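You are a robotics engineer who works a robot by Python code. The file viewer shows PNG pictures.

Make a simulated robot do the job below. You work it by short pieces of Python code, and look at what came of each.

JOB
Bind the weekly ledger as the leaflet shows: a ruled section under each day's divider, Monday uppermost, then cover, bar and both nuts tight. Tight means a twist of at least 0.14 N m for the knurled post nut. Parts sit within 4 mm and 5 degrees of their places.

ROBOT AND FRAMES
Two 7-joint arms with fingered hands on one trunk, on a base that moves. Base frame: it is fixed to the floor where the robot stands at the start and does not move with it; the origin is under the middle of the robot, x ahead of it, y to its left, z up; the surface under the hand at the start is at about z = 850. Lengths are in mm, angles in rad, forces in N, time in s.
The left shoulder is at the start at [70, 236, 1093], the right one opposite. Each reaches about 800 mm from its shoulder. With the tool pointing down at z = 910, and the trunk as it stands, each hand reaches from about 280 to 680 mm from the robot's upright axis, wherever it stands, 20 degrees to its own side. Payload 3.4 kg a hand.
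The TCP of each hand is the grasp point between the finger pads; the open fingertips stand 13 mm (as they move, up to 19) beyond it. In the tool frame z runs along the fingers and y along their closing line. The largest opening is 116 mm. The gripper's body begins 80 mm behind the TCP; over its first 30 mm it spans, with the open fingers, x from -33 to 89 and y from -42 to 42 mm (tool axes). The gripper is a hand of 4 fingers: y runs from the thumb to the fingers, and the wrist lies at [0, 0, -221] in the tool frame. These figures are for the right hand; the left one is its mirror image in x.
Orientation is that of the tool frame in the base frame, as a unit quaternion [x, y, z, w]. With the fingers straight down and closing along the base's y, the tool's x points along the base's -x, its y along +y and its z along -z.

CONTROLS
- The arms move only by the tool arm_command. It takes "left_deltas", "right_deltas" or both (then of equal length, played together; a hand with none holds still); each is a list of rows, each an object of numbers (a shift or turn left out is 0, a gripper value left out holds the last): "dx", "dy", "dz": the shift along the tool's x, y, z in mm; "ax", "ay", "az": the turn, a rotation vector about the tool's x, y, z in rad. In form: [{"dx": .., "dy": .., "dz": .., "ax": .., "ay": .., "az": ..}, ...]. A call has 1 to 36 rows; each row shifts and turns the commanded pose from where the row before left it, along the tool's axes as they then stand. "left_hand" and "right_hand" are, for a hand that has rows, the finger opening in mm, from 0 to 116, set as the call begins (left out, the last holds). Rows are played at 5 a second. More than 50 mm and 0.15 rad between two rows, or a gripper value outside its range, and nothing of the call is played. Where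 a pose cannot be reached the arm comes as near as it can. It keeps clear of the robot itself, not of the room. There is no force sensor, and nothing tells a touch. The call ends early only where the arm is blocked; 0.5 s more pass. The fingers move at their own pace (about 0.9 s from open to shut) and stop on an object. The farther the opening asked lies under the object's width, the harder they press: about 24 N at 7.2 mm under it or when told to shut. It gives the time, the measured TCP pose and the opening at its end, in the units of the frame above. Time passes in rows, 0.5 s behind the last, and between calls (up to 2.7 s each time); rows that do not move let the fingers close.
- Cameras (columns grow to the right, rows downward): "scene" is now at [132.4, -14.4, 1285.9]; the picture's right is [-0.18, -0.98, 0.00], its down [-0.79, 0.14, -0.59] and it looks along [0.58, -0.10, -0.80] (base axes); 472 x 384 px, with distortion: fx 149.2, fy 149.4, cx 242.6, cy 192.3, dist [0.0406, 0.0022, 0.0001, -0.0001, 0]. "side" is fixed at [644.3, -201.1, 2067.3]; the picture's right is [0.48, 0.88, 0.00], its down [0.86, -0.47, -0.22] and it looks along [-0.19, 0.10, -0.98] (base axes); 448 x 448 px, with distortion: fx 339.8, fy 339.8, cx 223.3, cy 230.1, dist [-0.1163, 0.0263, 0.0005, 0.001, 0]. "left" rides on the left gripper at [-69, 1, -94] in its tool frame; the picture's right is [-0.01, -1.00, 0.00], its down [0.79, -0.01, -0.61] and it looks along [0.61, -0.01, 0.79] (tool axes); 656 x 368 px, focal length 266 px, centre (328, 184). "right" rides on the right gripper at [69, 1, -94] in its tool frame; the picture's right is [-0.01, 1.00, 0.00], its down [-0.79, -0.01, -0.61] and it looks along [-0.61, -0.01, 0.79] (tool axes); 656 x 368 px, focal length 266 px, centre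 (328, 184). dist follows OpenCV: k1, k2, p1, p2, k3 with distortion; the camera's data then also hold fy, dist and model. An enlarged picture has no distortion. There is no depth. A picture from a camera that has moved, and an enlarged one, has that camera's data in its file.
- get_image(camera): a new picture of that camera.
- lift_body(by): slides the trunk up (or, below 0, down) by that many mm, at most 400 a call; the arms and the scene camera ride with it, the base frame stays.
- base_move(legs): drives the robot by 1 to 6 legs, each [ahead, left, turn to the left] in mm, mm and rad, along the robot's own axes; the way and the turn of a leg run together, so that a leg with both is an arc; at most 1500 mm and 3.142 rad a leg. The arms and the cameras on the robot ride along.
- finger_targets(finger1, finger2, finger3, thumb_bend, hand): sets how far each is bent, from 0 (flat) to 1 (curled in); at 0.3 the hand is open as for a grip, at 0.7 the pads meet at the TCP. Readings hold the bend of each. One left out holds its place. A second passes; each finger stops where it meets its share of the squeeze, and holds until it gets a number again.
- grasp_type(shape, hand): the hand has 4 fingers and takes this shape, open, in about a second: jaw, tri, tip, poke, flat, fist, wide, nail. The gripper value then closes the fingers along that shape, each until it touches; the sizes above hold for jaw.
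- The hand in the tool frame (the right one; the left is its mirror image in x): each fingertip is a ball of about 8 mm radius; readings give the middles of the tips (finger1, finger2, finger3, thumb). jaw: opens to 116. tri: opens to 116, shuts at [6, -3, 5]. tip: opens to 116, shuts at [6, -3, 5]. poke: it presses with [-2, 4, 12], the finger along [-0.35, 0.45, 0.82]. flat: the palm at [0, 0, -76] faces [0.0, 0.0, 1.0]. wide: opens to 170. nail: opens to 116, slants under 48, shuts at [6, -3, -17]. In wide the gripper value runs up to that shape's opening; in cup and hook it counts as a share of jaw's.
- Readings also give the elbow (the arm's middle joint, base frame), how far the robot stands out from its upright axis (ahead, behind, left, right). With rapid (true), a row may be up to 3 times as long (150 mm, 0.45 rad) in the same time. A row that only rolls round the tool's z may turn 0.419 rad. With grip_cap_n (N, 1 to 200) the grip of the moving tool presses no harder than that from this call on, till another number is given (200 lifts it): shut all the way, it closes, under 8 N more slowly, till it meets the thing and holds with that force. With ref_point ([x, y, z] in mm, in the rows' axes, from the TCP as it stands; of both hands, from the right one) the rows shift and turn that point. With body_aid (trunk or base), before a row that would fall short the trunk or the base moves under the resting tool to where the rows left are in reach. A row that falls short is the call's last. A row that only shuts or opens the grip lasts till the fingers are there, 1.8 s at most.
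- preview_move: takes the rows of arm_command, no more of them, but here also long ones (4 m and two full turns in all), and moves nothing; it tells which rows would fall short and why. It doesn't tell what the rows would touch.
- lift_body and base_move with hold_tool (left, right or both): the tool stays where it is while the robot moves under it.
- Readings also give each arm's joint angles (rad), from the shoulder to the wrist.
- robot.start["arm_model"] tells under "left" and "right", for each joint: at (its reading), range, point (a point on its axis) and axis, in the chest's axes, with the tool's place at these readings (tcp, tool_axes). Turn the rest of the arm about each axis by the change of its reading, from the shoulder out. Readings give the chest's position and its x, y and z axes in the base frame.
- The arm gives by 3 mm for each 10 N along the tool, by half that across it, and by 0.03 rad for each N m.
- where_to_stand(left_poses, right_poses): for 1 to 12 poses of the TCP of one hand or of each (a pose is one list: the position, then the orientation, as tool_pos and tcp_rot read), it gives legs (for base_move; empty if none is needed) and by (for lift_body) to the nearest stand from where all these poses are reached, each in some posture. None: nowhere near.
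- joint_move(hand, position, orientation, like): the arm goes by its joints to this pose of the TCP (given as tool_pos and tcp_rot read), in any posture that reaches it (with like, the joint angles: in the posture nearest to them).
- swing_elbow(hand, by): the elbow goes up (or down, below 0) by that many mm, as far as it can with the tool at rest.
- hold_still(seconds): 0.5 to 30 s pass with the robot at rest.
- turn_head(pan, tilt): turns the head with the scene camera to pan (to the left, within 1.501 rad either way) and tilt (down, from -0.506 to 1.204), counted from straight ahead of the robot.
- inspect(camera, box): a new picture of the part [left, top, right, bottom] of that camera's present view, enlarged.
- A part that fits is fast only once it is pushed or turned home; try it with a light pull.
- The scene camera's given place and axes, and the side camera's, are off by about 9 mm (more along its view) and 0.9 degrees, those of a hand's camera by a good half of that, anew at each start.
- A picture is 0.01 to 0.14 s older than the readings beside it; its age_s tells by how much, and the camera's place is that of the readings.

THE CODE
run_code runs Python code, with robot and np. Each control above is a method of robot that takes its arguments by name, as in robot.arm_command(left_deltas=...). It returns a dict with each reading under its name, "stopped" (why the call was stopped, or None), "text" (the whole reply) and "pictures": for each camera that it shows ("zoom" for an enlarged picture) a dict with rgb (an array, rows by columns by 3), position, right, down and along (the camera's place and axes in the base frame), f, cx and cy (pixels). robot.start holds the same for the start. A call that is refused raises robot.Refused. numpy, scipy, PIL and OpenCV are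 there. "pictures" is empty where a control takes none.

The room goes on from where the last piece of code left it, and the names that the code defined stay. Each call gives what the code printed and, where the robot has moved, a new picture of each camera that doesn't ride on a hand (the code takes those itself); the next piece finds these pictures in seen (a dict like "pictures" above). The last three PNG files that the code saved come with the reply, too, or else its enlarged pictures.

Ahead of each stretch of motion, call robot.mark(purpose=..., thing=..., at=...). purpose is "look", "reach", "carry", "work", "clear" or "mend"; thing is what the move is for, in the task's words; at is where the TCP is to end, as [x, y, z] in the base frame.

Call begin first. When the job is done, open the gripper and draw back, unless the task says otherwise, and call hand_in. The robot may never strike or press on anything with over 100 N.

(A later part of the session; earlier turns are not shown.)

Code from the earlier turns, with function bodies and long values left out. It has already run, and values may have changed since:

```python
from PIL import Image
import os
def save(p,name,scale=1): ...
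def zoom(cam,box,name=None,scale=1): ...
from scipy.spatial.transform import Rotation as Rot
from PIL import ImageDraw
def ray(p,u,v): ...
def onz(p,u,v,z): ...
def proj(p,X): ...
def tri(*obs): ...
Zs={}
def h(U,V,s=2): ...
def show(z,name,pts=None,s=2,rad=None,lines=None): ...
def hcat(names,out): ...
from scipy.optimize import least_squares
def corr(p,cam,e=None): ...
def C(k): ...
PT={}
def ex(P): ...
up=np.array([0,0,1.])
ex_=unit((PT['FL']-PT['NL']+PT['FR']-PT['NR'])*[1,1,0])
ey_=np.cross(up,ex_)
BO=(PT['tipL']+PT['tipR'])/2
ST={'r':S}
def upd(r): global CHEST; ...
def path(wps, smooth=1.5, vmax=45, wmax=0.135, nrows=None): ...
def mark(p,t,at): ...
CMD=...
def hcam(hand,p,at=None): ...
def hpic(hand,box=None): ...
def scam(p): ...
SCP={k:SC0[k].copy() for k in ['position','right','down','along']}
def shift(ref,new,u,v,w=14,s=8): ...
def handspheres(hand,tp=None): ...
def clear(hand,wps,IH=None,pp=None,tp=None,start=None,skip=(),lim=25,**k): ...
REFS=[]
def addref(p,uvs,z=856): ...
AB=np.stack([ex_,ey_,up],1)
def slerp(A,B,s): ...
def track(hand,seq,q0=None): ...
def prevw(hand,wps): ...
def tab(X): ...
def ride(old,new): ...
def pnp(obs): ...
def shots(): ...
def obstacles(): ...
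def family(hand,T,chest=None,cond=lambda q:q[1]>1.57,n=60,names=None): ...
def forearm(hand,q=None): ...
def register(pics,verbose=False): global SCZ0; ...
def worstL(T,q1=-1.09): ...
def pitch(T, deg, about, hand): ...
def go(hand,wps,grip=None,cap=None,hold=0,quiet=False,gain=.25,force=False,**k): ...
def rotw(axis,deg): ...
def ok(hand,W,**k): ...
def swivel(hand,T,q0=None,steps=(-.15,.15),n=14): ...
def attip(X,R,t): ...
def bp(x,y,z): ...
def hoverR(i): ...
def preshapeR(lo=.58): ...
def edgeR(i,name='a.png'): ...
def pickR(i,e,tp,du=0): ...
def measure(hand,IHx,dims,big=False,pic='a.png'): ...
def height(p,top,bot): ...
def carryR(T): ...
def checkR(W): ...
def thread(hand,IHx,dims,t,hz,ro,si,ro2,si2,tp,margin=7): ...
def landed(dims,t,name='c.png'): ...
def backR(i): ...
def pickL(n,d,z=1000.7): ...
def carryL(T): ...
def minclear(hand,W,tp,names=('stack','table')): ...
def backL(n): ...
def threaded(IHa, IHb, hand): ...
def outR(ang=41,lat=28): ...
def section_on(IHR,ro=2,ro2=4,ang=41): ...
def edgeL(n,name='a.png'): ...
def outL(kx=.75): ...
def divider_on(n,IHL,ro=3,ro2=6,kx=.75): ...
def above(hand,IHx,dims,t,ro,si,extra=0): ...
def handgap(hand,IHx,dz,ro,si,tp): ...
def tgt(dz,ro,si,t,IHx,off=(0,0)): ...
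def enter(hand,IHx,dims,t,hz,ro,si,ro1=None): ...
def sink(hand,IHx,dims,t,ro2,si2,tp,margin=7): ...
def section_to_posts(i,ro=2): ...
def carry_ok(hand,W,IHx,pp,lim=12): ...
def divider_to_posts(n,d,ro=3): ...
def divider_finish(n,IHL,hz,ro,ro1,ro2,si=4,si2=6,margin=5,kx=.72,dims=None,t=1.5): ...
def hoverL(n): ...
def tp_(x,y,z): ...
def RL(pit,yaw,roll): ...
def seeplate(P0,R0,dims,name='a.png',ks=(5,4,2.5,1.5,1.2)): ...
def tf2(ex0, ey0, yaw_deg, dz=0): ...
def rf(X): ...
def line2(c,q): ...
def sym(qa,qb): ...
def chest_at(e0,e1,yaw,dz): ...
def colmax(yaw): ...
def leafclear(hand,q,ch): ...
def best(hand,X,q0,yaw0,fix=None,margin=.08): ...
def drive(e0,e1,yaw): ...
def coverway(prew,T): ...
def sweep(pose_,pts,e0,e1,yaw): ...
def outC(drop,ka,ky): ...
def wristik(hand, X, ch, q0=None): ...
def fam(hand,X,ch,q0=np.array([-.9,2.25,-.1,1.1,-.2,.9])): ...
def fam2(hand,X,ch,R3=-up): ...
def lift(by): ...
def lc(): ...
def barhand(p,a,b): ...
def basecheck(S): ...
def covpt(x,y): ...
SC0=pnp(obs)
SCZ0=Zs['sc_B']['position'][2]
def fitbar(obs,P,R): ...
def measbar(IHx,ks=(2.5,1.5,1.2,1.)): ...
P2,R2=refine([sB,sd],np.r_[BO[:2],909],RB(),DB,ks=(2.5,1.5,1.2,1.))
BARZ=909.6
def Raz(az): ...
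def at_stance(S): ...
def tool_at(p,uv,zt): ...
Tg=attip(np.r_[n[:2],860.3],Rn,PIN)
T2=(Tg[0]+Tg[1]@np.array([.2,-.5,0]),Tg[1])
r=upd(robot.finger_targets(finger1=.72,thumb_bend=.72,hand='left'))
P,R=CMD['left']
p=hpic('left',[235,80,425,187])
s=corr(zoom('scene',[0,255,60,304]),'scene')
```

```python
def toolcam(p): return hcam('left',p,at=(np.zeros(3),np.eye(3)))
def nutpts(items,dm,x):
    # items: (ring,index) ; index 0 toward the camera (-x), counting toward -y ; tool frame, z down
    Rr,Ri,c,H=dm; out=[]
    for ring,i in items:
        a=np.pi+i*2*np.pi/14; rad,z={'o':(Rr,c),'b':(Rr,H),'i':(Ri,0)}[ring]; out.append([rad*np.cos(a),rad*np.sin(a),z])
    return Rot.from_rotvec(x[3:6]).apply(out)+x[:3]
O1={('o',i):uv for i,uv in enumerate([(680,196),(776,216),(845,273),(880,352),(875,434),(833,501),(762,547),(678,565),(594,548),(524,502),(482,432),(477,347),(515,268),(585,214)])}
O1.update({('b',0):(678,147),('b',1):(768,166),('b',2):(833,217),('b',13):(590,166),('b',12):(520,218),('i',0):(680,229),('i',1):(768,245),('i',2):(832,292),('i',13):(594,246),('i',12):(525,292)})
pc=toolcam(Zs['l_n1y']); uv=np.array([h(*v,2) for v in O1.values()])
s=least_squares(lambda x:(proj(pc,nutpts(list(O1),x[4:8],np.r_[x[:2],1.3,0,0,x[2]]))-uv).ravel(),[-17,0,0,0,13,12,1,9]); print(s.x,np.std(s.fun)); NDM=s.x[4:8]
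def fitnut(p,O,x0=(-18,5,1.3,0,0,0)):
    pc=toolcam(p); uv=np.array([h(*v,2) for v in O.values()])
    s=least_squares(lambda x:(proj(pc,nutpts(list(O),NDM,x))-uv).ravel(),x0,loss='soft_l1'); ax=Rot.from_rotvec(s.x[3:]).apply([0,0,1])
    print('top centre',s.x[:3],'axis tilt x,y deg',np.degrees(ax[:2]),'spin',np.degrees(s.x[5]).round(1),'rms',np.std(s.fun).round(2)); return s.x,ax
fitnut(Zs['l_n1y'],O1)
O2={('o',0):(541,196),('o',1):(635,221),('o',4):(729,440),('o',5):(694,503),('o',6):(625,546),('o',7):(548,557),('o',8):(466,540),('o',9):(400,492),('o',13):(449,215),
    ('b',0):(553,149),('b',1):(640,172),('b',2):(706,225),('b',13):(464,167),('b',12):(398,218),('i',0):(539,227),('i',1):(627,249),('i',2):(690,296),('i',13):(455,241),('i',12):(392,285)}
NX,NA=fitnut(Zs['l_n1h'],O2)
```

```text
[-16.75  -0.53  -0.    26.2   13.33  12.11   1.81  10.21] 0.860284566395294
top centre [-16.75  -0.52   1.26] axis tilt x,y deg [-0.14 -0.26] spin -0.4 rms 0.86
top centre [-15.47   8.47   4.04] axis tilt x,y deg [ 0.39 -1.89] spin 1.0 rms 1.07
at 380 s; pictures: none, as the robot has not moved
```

```python
NUT=np.array([-16.7,7.3,3.3])   # top centre of the nut in the tool frame
def Rnut(az,ax=None):
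    # tool orientation with the nut's axis vertical
    ax=NA if ax is None else ax
    w=np.cross(ax,[0,0,1.]); return Raz(az)@Rot.from_rotvec(w).as_matrix()
print(Rnut(-30)@NA)
PR=BO-40.09*ey_; PL=BO+40.09*ey_
SB1=(-42,12,-59); f=tf2(*SB1)
TP=attip(PR+[0,0,14+75],Rnut(-30),NUT); TPn=f(TP); print(tab(TPn[0]))
P,R=CMD['left']
W=[(tp_(530,470,975),slerp(R,TPn[1],.3)),(*TPn,)]
print(ok('left',W)); clear('left',W,lim=40); print(np.array(track('left',path([CMD['left']]+W)))[-1])
# the whole stroke, seen from the present stand
W2=W+[f(attip(PR+[0,0,10],Rnut(-30),NUT))]+[f(attip(PR+[0,0,8],Rnut(-30-a),NUT)) for a in np.arange(20,321,20)]
print(prevw('left',W2)); print(np.array(track('left',path([CMD['left']]+W2)))[-1])
```

```text
[ 0.  0. -1.]
[ 502.93  196.18 1010.39]
every row is in reach
{('hand', 'table'): (25.3, 0), ('hand', 'leaflet'): (19.9, 0)}
[-0.33  2.47  0.01  2.08 -0.84  0.86  2.48]
every row is in reach
[-0.65  2.01  0.28  2.12 -1.47  1.01 -2.78]
at 380 s; pictures: scene, side
```

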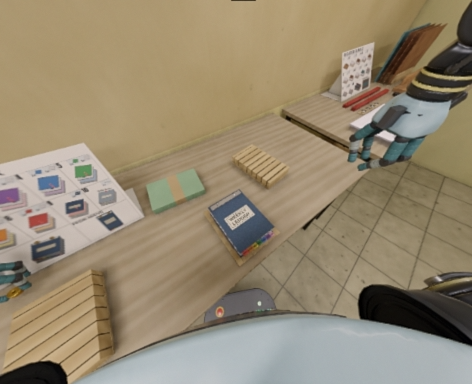

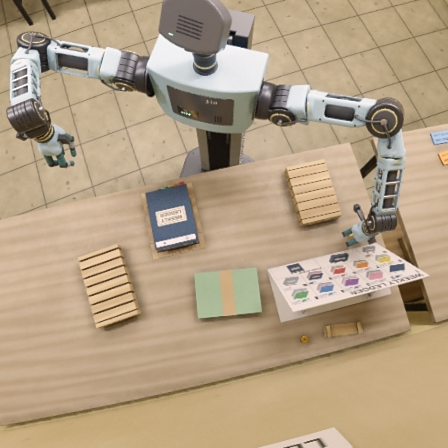

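```python
mark('carry','knurled post nut (front)',attip(PR+[0,0,14],Rnut(-30),NUT)[0])
go('left',W)
sweep(CMD['left'],handspheres('left')[:,:3],*SB1); basecheck(SB1)
r=drive(*SB1); print(r['left_fingertips'],tab(CMD['left'][0]+CMD['left'][1]@NUT))
p=hpic('left'); show(p,'a.png',[PR,PL],s=2,rad=3); Zs['l_c1']=p
BOXA=[92,200,222,306]; BOXB=[90,208,169,272]
Zs['sc_A']=zoom('scene',BOXA); Zs['sc_B']=zoom('scene',BOXB)
keys2=['tipL','tipR','cFL','cFR','cNL','cNR']
show(C('sc_A'),'b.png',[PT[k] for k in keys2],s=3); show(C('sc_B'),'c.png',[PT[k] for k in keys2],s=3)
for k in keys2: print(k,(proj(C('sc_A'),PT[k])[0]+.5)*3-.5,(proj(C('sc_B'),PT[k])[0]+.5)*3-.5)
```

```text
left t=382.2 P=[ 536.9   53.  1011.6] open=21.2 q=[-0.32  2.35  0.07  2.09 -0.97  0.95  2.56] elbow=[ 437.   301.6 1392.7] chest=[  28.2   95.1 1216.4] err=[-0.39  0.57  1.21] [4.05 0.56 1.11] mrad
{'post-1': 86, 'post1': 89, 'stack': 99}
column to table edge 154, base to leg frame 164
leg [ 32.2  -92.28  -0.55] stopped None now [-39.22  11.6    0.  ] -59.14894962232155
left reading - carried [-0.41  6.    1.  ] [ 4.06 -2.5  -3.97]
right reading - carried [1.2  0.71 1.38] [ 1.63  0.2  -5.38]
[[-19.3, 24.6, 6.9], [19.7, 28.4, 5.6], [18.3, -28.0, 5.3], [-17.8, -11.1, 7.3]] [ 422.58 -166.3  1008.26]
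tipL [259.63 598.67] [460.18 845.19]
tipR [473.63 347.36] [812.4  431.56]
cFL [137.38 723.91] [ 258.97 1051.31]
cFR [543.74 251.91] [927.79 274.45]
cNL [ 771.14 1072.18] [1302.06 1624.54]
cNR [1106.21  495.46] [1853.56  675.32]
at 385 s; pictures: scene, side, a.png, b.png, c.png
```

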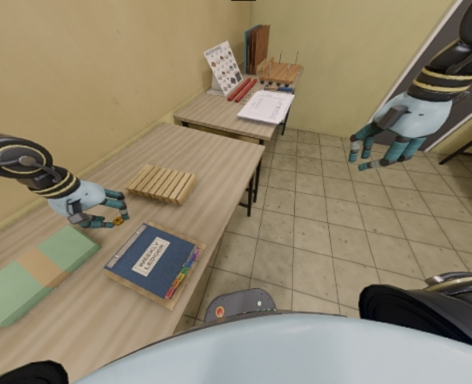

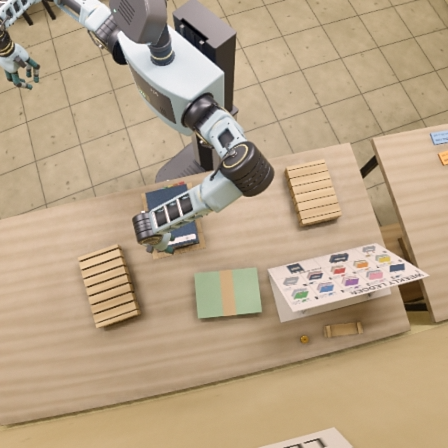

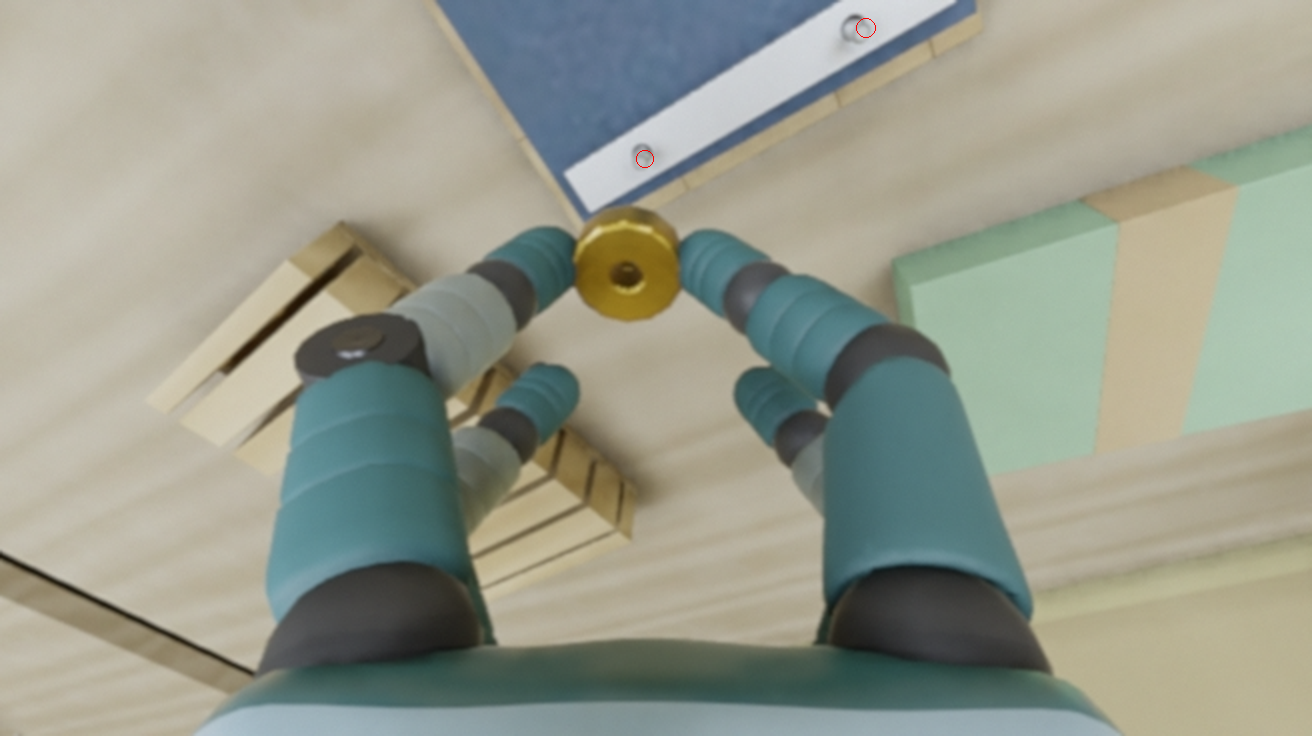

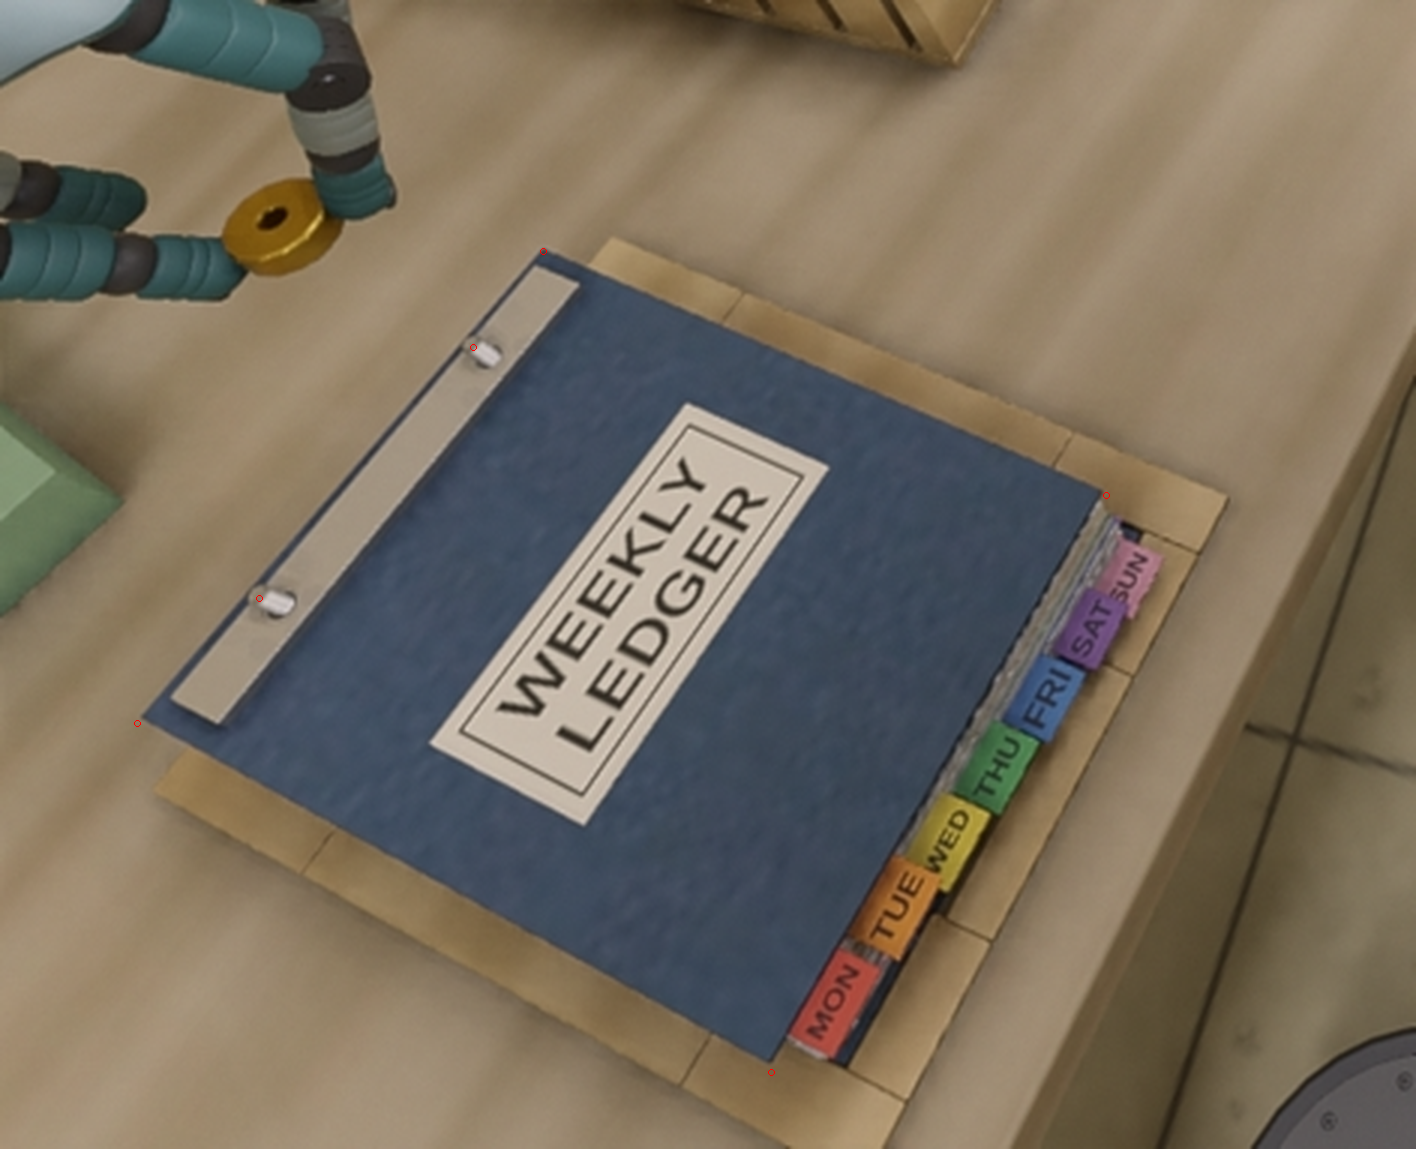

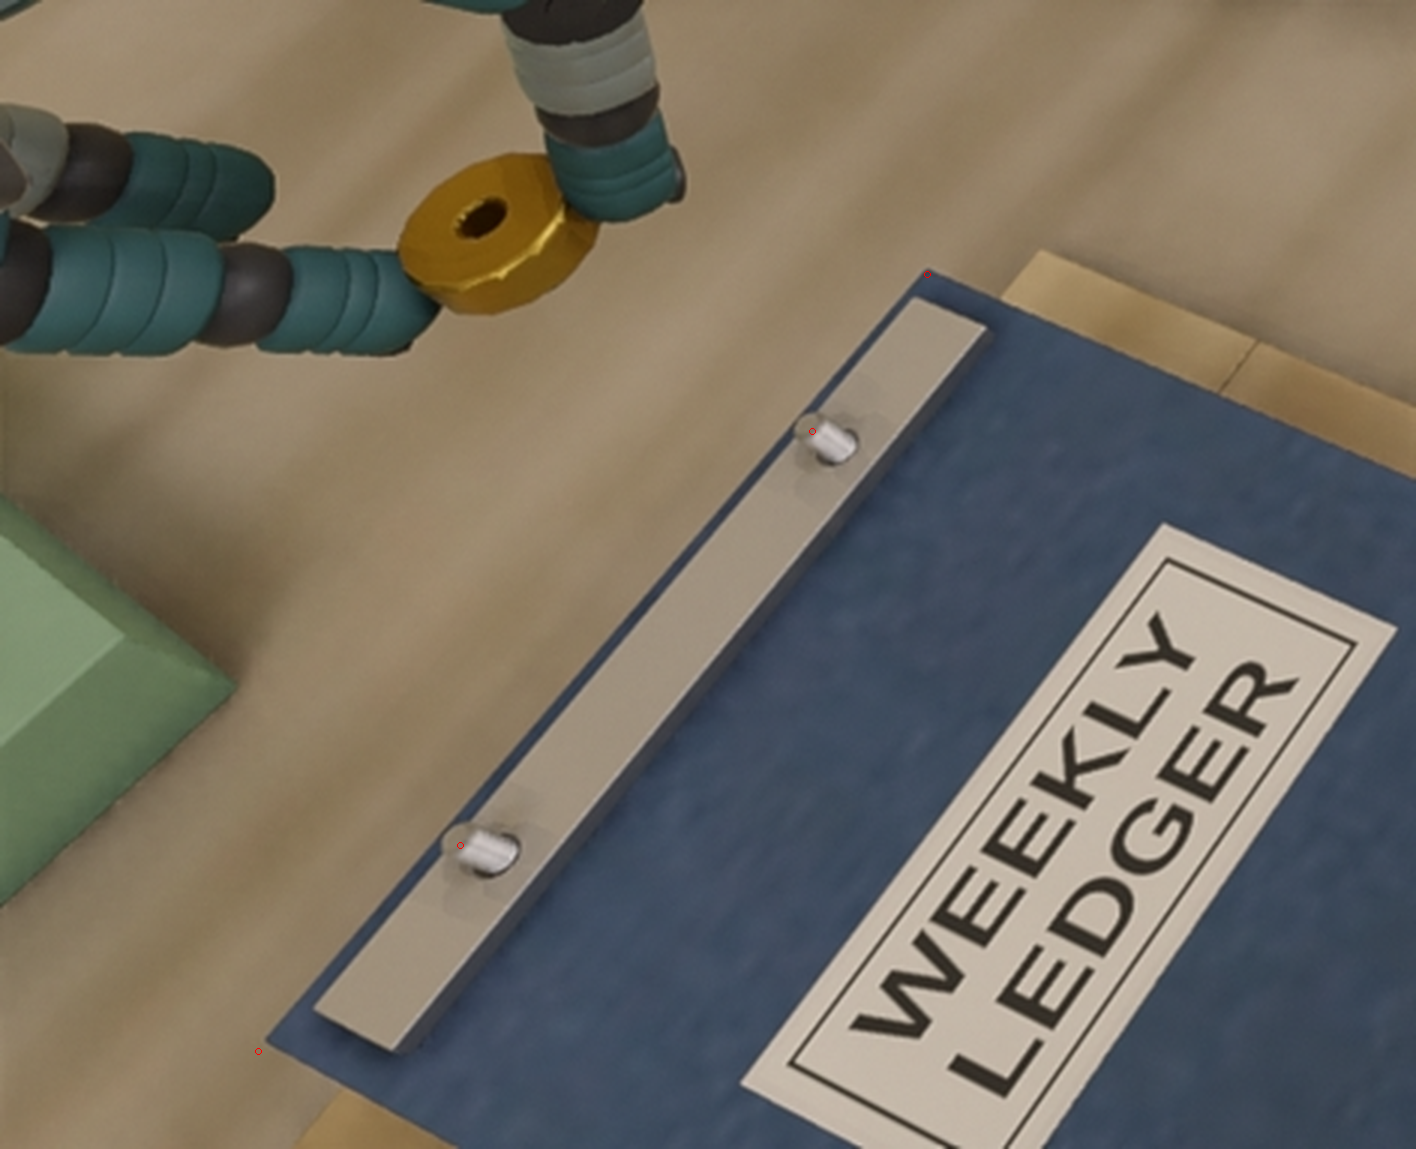

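```python
def rereg(tl,tr,cfl,cfr,cnl,cnr,lab,extraA=()):
    global SC0,SCZ0
    obs=[(C('sc_B'),PT['tipL'],h(*tl,3),.3),(C('sc_B'),PT['tipR'],h(*tr,3),.3)] if tl and tr else [(C('sc_B'),PT['tipL'],h(*tl,3),.3)]
    obs+=[(C('sc_B'),PT['cFL'],h(*cfl,3),.6),(C('sc_B'),PT['cFR'],h(*cfr,3),.6),(C('sc_A'),PT['cNL'],h(*cnl,3),.5),(C('sc_A'),PT['cNR'],h(*cnr,3),.5)]
    SC0=pnp(obs)
    for k in SCP: SCP[k]=SC0[k]
    SCZ0=Zs['sc_B']['position'][2]; REFS.clear(); pA=scam(Zs['sc_A']); pB=scam(Zs['sc_B'])
    addref(pA,[h(*x,3) for x in list(lab)+[cnl,cnr]],z=903.8)
    XF=[PT['oNL'],PT['oNR'],PT['oFL'],PT['oFR']]+[tp_(a,b,854) for a,b in [(397,-31),(396,-225),(259,-30),(259,-224),(199,-50),(199,-90),(200,-206),(538,-90)]]
    REFS.append((pA,XF)); REFS.append((pB,[PT['cFL'],PT['cFR']]+[onz(pA,*h(*x,3),903.8) for x in lab]))
    return pA,pB
pA,pB=rereg((458,840),(809,429),(265,1041),(928,268),(771,1061),(1103,491),[(687,403),(829,467),(429,743),(584,825),(520,705),(580,740),(695,475),(750,500)])
LM={'bFL':onz(pB,*h(313,1008,3),BARZ),'bNL':onz(pB,*h(392,1049,3),BARZ),'bFR':onz(pB,*h(916,297,3),BARZ),'bNR':onz(pB,*h(987,327,3),BARZ),'lFR':onz(pB,*h(1163,523,3),903.9),'lFL':onz(pB,*h(740,1083,3),903.9)}
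for k in LM: print(k,(LM[k]-BO)@AB)
Xn=CMD['left'][0]+CMD['left'][1]@NUT; print('nut by scene',(onz(pB,*h(481,217,3),Xn[2])-PR)@AB,'by CMD',(Xn-PR)@AB)
T=attip(PR+[0,0,14+24],Rnut(-30),NUT)
go('left',[(*T,.6)],gain=0)
p=hpic('left',[213,20,443,180]); show(p,'a.png',[PR,LM['bFR'],LM['bNR'],PT['cFR']],s=2,rad=1); Zs['l_c2']=p
sB=register([zoom('scene',BOXB),zoom('scene',BOXA)],verbose=True)[0]; Xn=CMD['left'][0]+CMD['left'][1]@NUT; show(sB,'b.png',[PR,Xn],s=3,rad=1)
```

```text
[ 1.84 -0.43 -2.35 -2.66  1.17  2.09] [[ 0.71 -0.2 ]
 [ 0.11 -0.53]
 [-1.44  1.22]
 [-1.4   0.95]
 [-0.29  0.79]
 [-0.29 -0.15]]
bFL [ 7.95 70.29 -8.85]
bNL [-9.97 70.13 -8.85]
bFR [  8.19 -70.13  -8.85]
bNR [ -9.6  -70.21  -8.85]
lFR [-65.25 -51.65 -14.55]
lFL [-64.86  53.09 -14.55]
nut by scene [ 2.31  2.2  89.81] by CMD [ 1.22  1.26 89.81]
left t=386.1 P=[ 376.8 -280.9  960.3] open=21.2 q=[-0.48  2.37  0.07  2.08 -1.04  0.8   2.61] elbow=[ 423.9  -45.  1379. ] chest=[ -34.7   21.3 1216.9] err=[-0.3   1.47  0.91] [ 5.67 -1.51  1.53] mrad
reg 46 [ 0.37 -0.17  0.21 -0.1  -0.23  0.27] med res px 0.04712718051402476
at 386 s; pictures: scene, side, a.png, b.png
```

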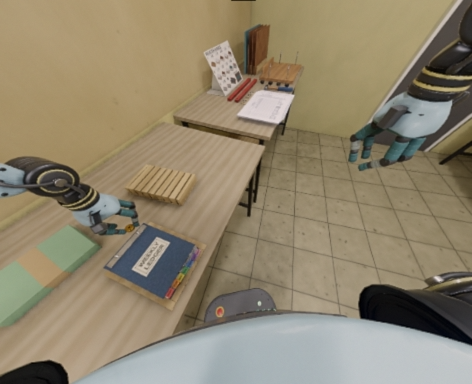

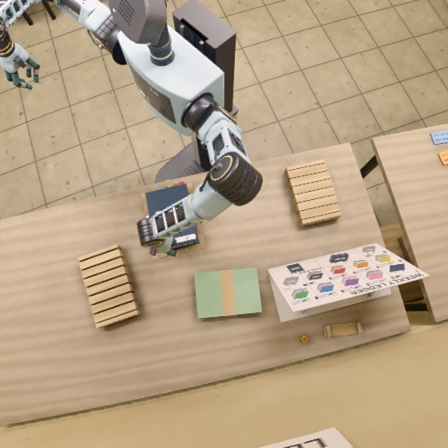

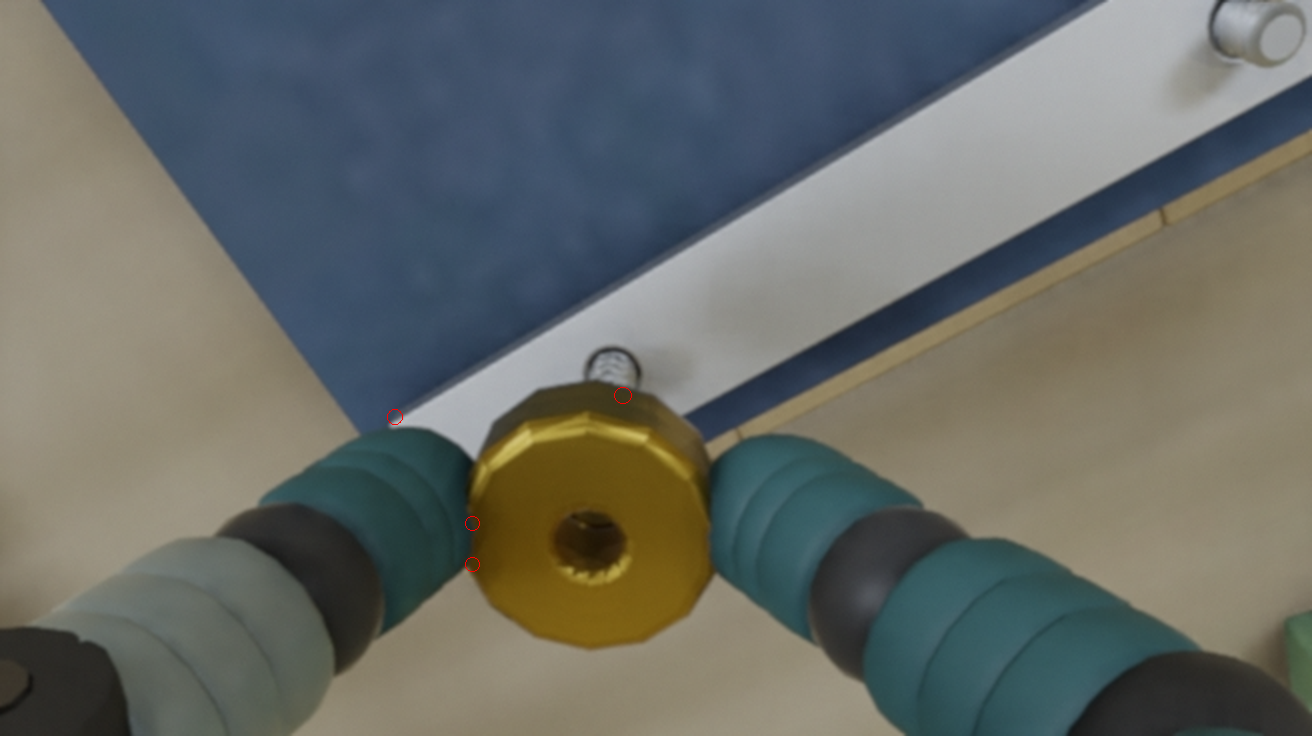

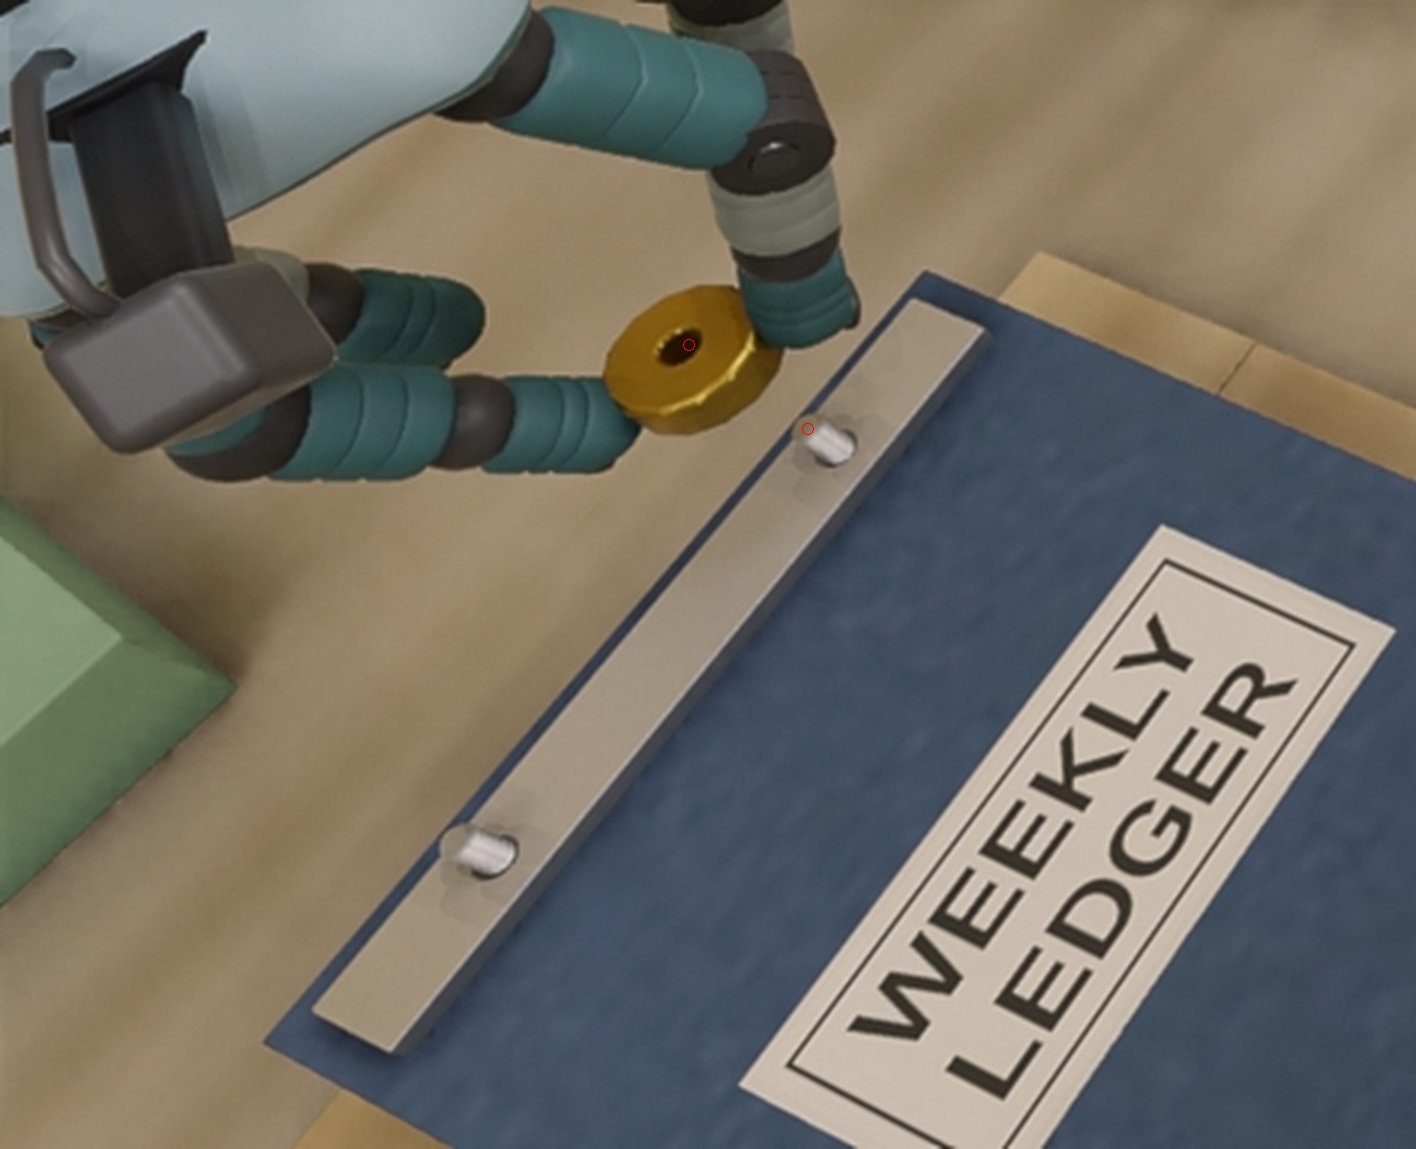

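```python
BARP=(P2.copy(),R2.copy()); print((BARP[0]-BO)@AB)
def barpt(x,y): X=BARP[0]+BARP[1]@np.array([x,y,0.]); X[2]=BARZ; return X
def handfix(p,pts,lines=()):
    # pts: (X,uv,sigma); lines: (A,B,uv,sigma)
    k6=np.array([1,1,1,1e-3,1e-3,1e-3])
    def f(x):
        q=corr(p,'scene',x*k6); o=[(proj(q,X)[0]-np.array(uv))/sg for X,uv,sg in pts]
        for A,B,uv,sg in lines:
            a,b=proj(q,np.array([A,B])); d=(b-a)/np.linalg.norm(b-a); o.append([((np.array(uv)-a)@np.array([-d[1],d[0]]))/sg])
        return np.concatenate(o+[x/np.array([2,2,2,5,5,5.])])
    s=least_squares(f,np.zeros(6)); print('hand cam fix',s.x,'res',s.fun[:-6].round(1)); return corr(p,'scene',s.x*k6)
p=Zs['l_c2']; H=lambda u,v:h(u,v,2)
pts=[(PL,H(1281,38),1.),(barpt(-9,-70),H(389,425),1.5),(barpt(0,-40.09),H(613,372),1.5)]
lines=[(barpt(-9,-70),barpt(-9,70),H(*uv),1.) for uv in [(700,241),(1105,0)]]+[(barpt(9,-70),barpt(9,70),H(*uv),1.) for uv in [(686,415),(1311,77)]]+[(PT['cFR'],covpt(-60,-77.25),H(*uv),1.5) for uv in [(42,0),(358,430)]]
pq=handfix(p,pts,lines)
Xn,e=tri((pq,*H(591,543)),(sB,*h(680,346,3))); print('nut top vs post tip',(Xn-PR)@AB,e)
# the same from the fitted depth in the hand camera alone
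o,d=ray(pq,*H(591,543)); pc=toolcam(p); dist=np.linalg.norm(NX[:3]-pc['position']); print('by size',(o+d/np.linalg.norm(d)*dist-PR)@AB)
print('scene at CMD z',(onz(sB,*h(680,346,3),PR[2]+38)-PR)@AB, 'hand at that z',(onz(pq,*H(591,543),PR[2]+38)-PR)@AB)
show(pq,'a.png',[PR,PL,barpt(-9,-70),barpt(0,-40.09),barpt(0,40.09),np.r_[PR[:2],BARZ]],s=2,rad=3)
```

```text
[-0.76  0.65 -8.5 ]
hand cam fix [ 1.58 -1.04 -0.64  0.56  1.79 -2.1 ] res [-0.1 -0.3 -0.1 -0.1  0.9  0.8  0.1 -0.6  0.5  0.4  0.   0.4]
nut top vs post tip [-0.82  1.36 40.03] [0.4, 0.4]
by size [ 0.18  0.74 36.97]
scene at CMD z [ 1.33  0.73 38.  ] hand at that z [-0.23  1.09 38.  ]
at 386 s; pictures: a.png
```

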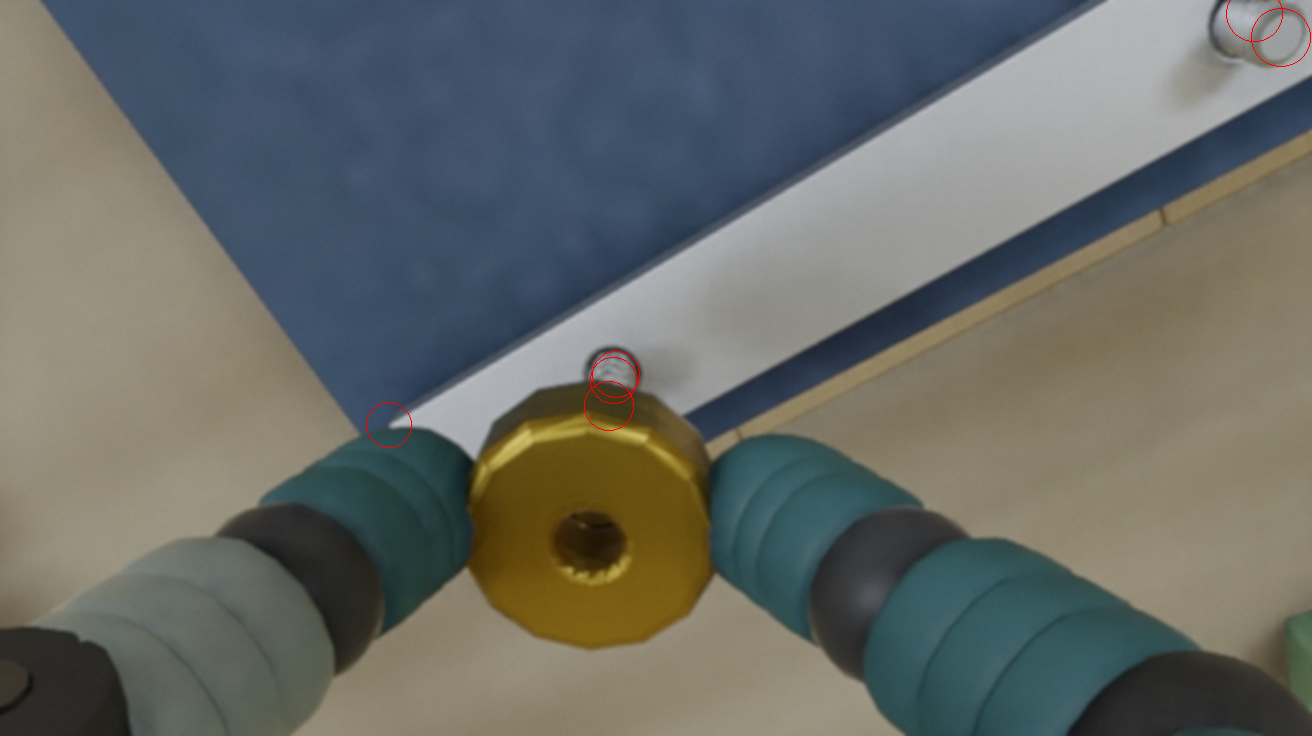

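```python
P,R=CMD['left']; go('left',[(P-1.0*ey_-[0,0,22.5],R,.25)],gain=0,smooth=1)
p=hpic('left',[213,20,443,180]); save(p,'a.png',2); Zs['l_c3']=p
sB=register([zoom('scene',BOXB),zoom('scene',BOXA)],verbose=True)[0]; show(sB,'b.png',[PR+[0,0,16],PR],s=3,rad=1)
sd=corr(zoom('side',[130,205,205,280]),'side'); show(sd,'c.png',[PR+[0,0,16]],s=2,rad=13)
```

```text
left t=387.5 P=[ 376.4 -281.8  937.7] open=21.2 q=[-0.57  2.39  0.07  2.07 -1.08  0.73  2.63] elbow=[ 423.2  -58.8 1370. ] chest=[ -34.7   21.2 1216.9] err=[-0.43  1.53  0.81] [ 5.67 -1.51  1.53] mrad
reg 44 [ 0.51 -0.18  0.34 -0.09 -0.47  0.38] med res px 0.05381180116614814
at 387 s; pictures: scene, side, a.png, b.png, c.png
```

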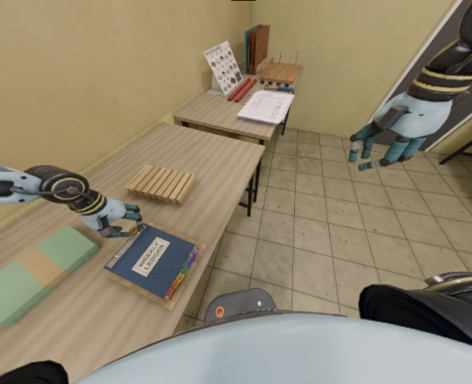

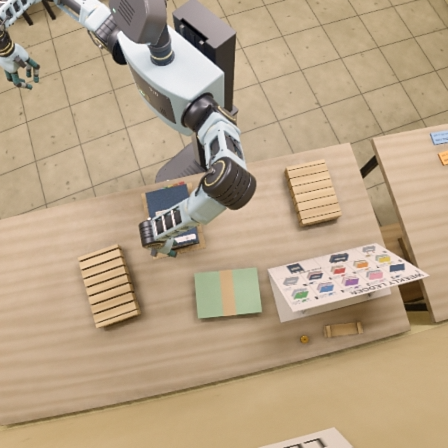

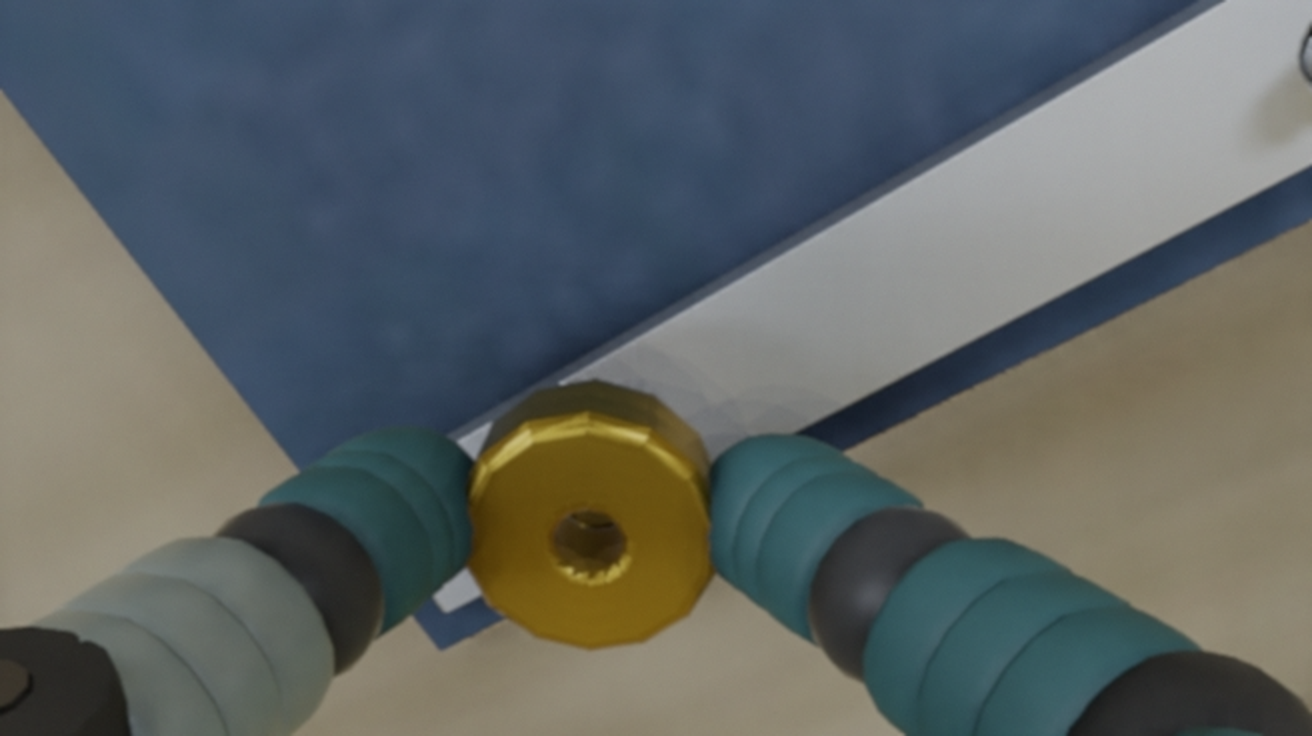

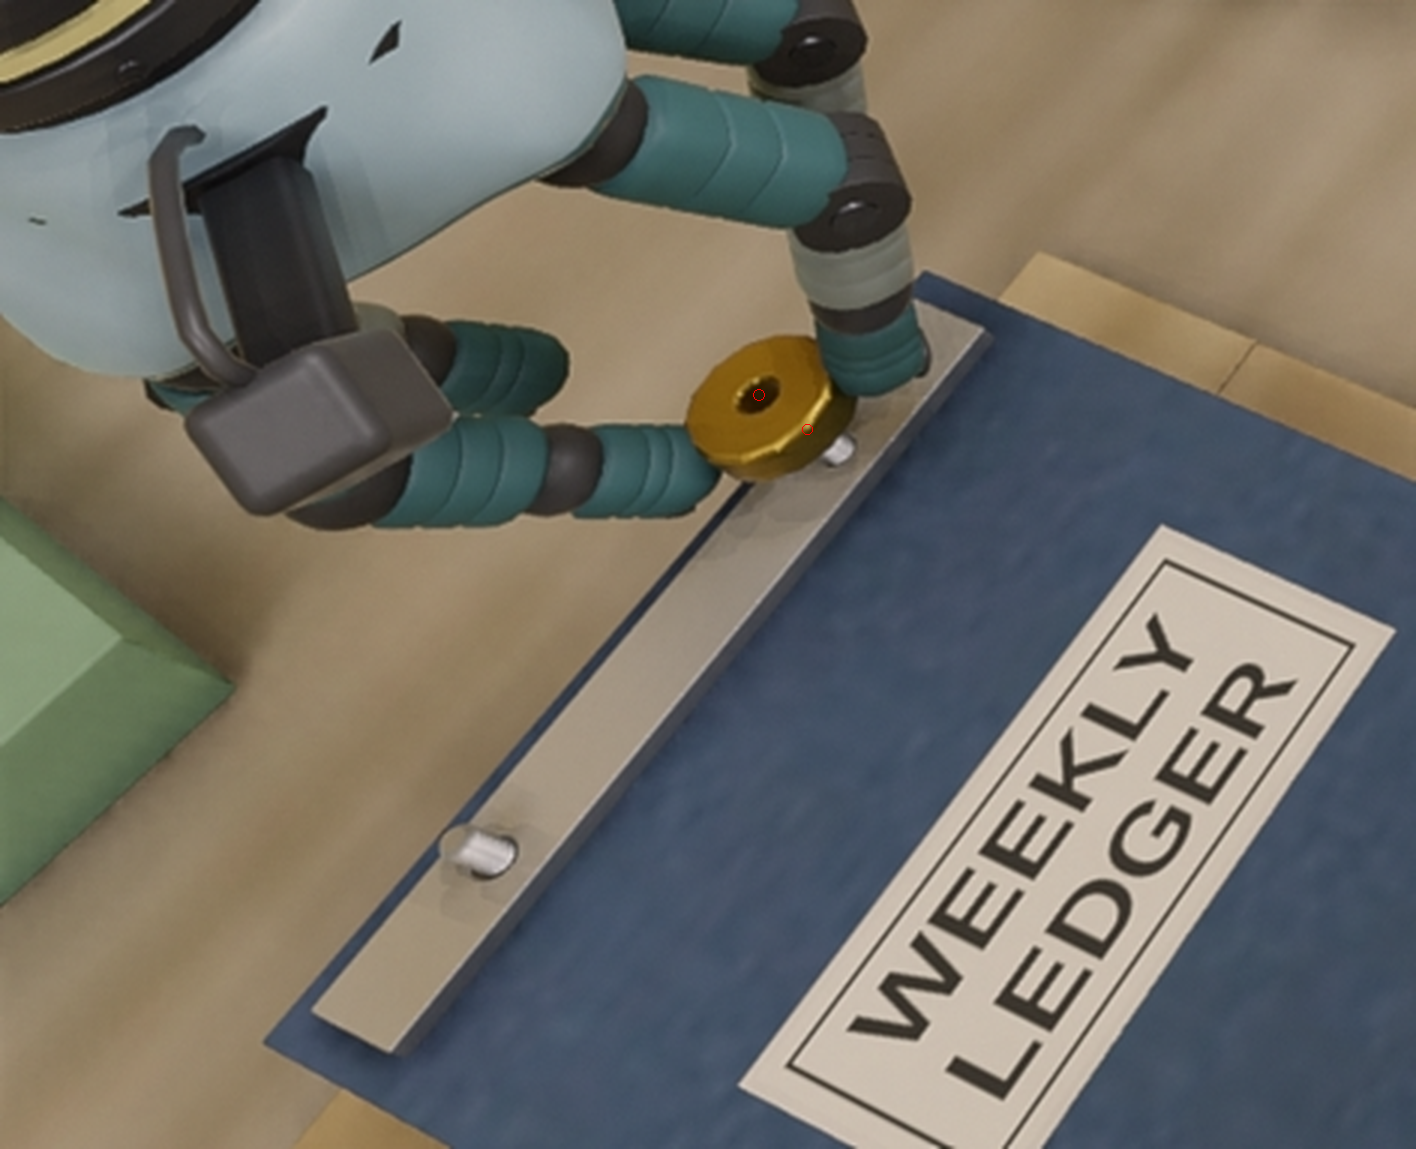

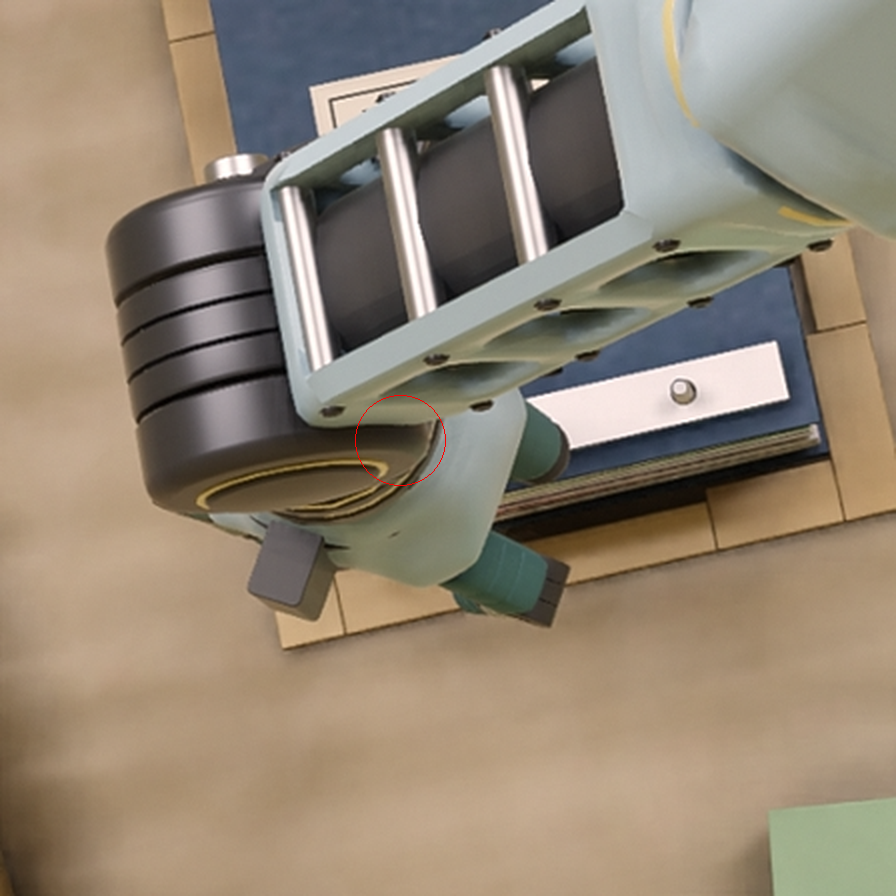

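```python
p=Zs['l_c3']
pts=[(barpt(9,-70),H(444,613),1.5),(PT['cFR'],H(441,650),1.5)]
lines=[(barpt(-9,-70),barpt(-9,70),H(*uv),1.) for uv in [(562,381),(1224,0)]]+[(barpt(9,-70),barpt(9,70),H(*uv),1.) for uv in [(800,433),(1311,165)]]+[(PT['cFR'],covpt(-60,-77.25),H(*uv),1.5) for uv in [(0,92),(300,470)]]
pq=handfix(p,pts,lines)
Xn,e=tri((pq,*H(591,543)),(sB,*h(757,395,3))); print('nut top vs post tip',(Xn-PR)@AB,e)
for z in (15,16,17,18): print(z,'scene',((onz(sB,*h(757,395,3),PR[2]+z)-PR)@AB)[:2],'hand',((onz(pq,*H(591,543),PR[2]+z)-PR)@AB)[:2])
```

```text
hand cam fix [ 1.42 -1.73 -0.74 -1.13  1.41 -0.25] res [ 0.8  0.5 -0.1  1.2  0.2 -0.   1.  -0.2 -0.8  0.6]
nut top vs post tip [-1.57  0.69 17.98] [0.4, 0.4]
15 scene [ 1.29 -0.  ] hand [-0.59  0.06]
16 scene [0.43 0.12] hand [-0.99  0.39]
17 scene [-0.44  0.24] hand [-1.39  0.73]
18 scene [-1.3   0.36] hand [-1.79  1.07]
at 387 s; pictures: none, as the robot has not moved
```

```python
def nutlook(post,zg,name='a.png'):
    global sB
    p=hpic('left',[213,20,443,180]); sB=register([zoom('scene',BOXB),zoom('scene',BOXA)])[0]
    u,v=proj(sB,post+[0,0,8])[0]; s=4
    im=Image.fromarray(sB['rgb'].astype(np.uint8)).resize((472*s,383*s),Image.LANCZOS); d=ImageDraw.Draw(im)
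    for z in zg:
        a,b=(proj(sB,post+[0,0,z])[0]+.5)*s-.5; d.ellipse([a-2,b-2,a+2,b+2],fill=(255,0,0))
    x0,y0=int(u*s-300),int(v*s-276); im.crop((x0,y0,x0+600,y0+552)).save('t0.png'); save(p,'t1.png',1.5); hcat(['t0.png','t1.png'],name); os.remove('t0.png'); os.remove('t1.png')
    return p,sB,(x0,y0)
def nutz(post,uv,o):
    # height of the nut's top if it is on the post's axis, and the miss across the view
    U=h(uv[0]+o[0],uv[1]+o[1],4); zs=np.arange(-2,30,.05); e=np.linalg.norm(proj(sB,post+zs[:,None]*up)-U,axis=1); i=e.argmin(); return round(zs[i],2),((onz(sB,*U,post[2]+zs[i])-post)@AB)[:2]
P,R=CMD['left']; P1=P+.4*ex_-.2*ey_
go('left',[(P1-[0,0,1],R,.04),(P1-[0,0,5],R,.06)],gain=0,smooth=1)
print(ST['r']['left_fingertips'])
p,sB,o=nutlook(PR,(5,8,11,14)); Zs['l_c4']=p; print(o)
d=Zs['l_c4']['rgb'].astype(float)-Zs['l_c3']['rgb']; print(shift(Zs['l_c3'],Zs['l_c4'],295,271,w=40,s=12))
```

```text
left t=388.5 P=[ 375.1 -281.8  934.8] open=20.8 q=[-0.58  2.39  0.07  2.06 -1.08  0.72  2.63] elbow=[ 423.9  -63.7 1370. ] chest=[ -36.4   21.5 1217.7] err=[-2.06  1.83  2.91] [ 5.67 -1.51  1.53] mrad
[[-19.3, 24.6, 6.9], [19.7, 28.4, 5.6], [18.3, -28.0, 5.3], [-17.8, -11.1, 7.3]]
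(744, 270)
(np.float64(-0.6746241748332977), np.float64(-1.308396726846695), np.float32(0.77380794))
at 389 s; pictures: scene, side, a.png
```

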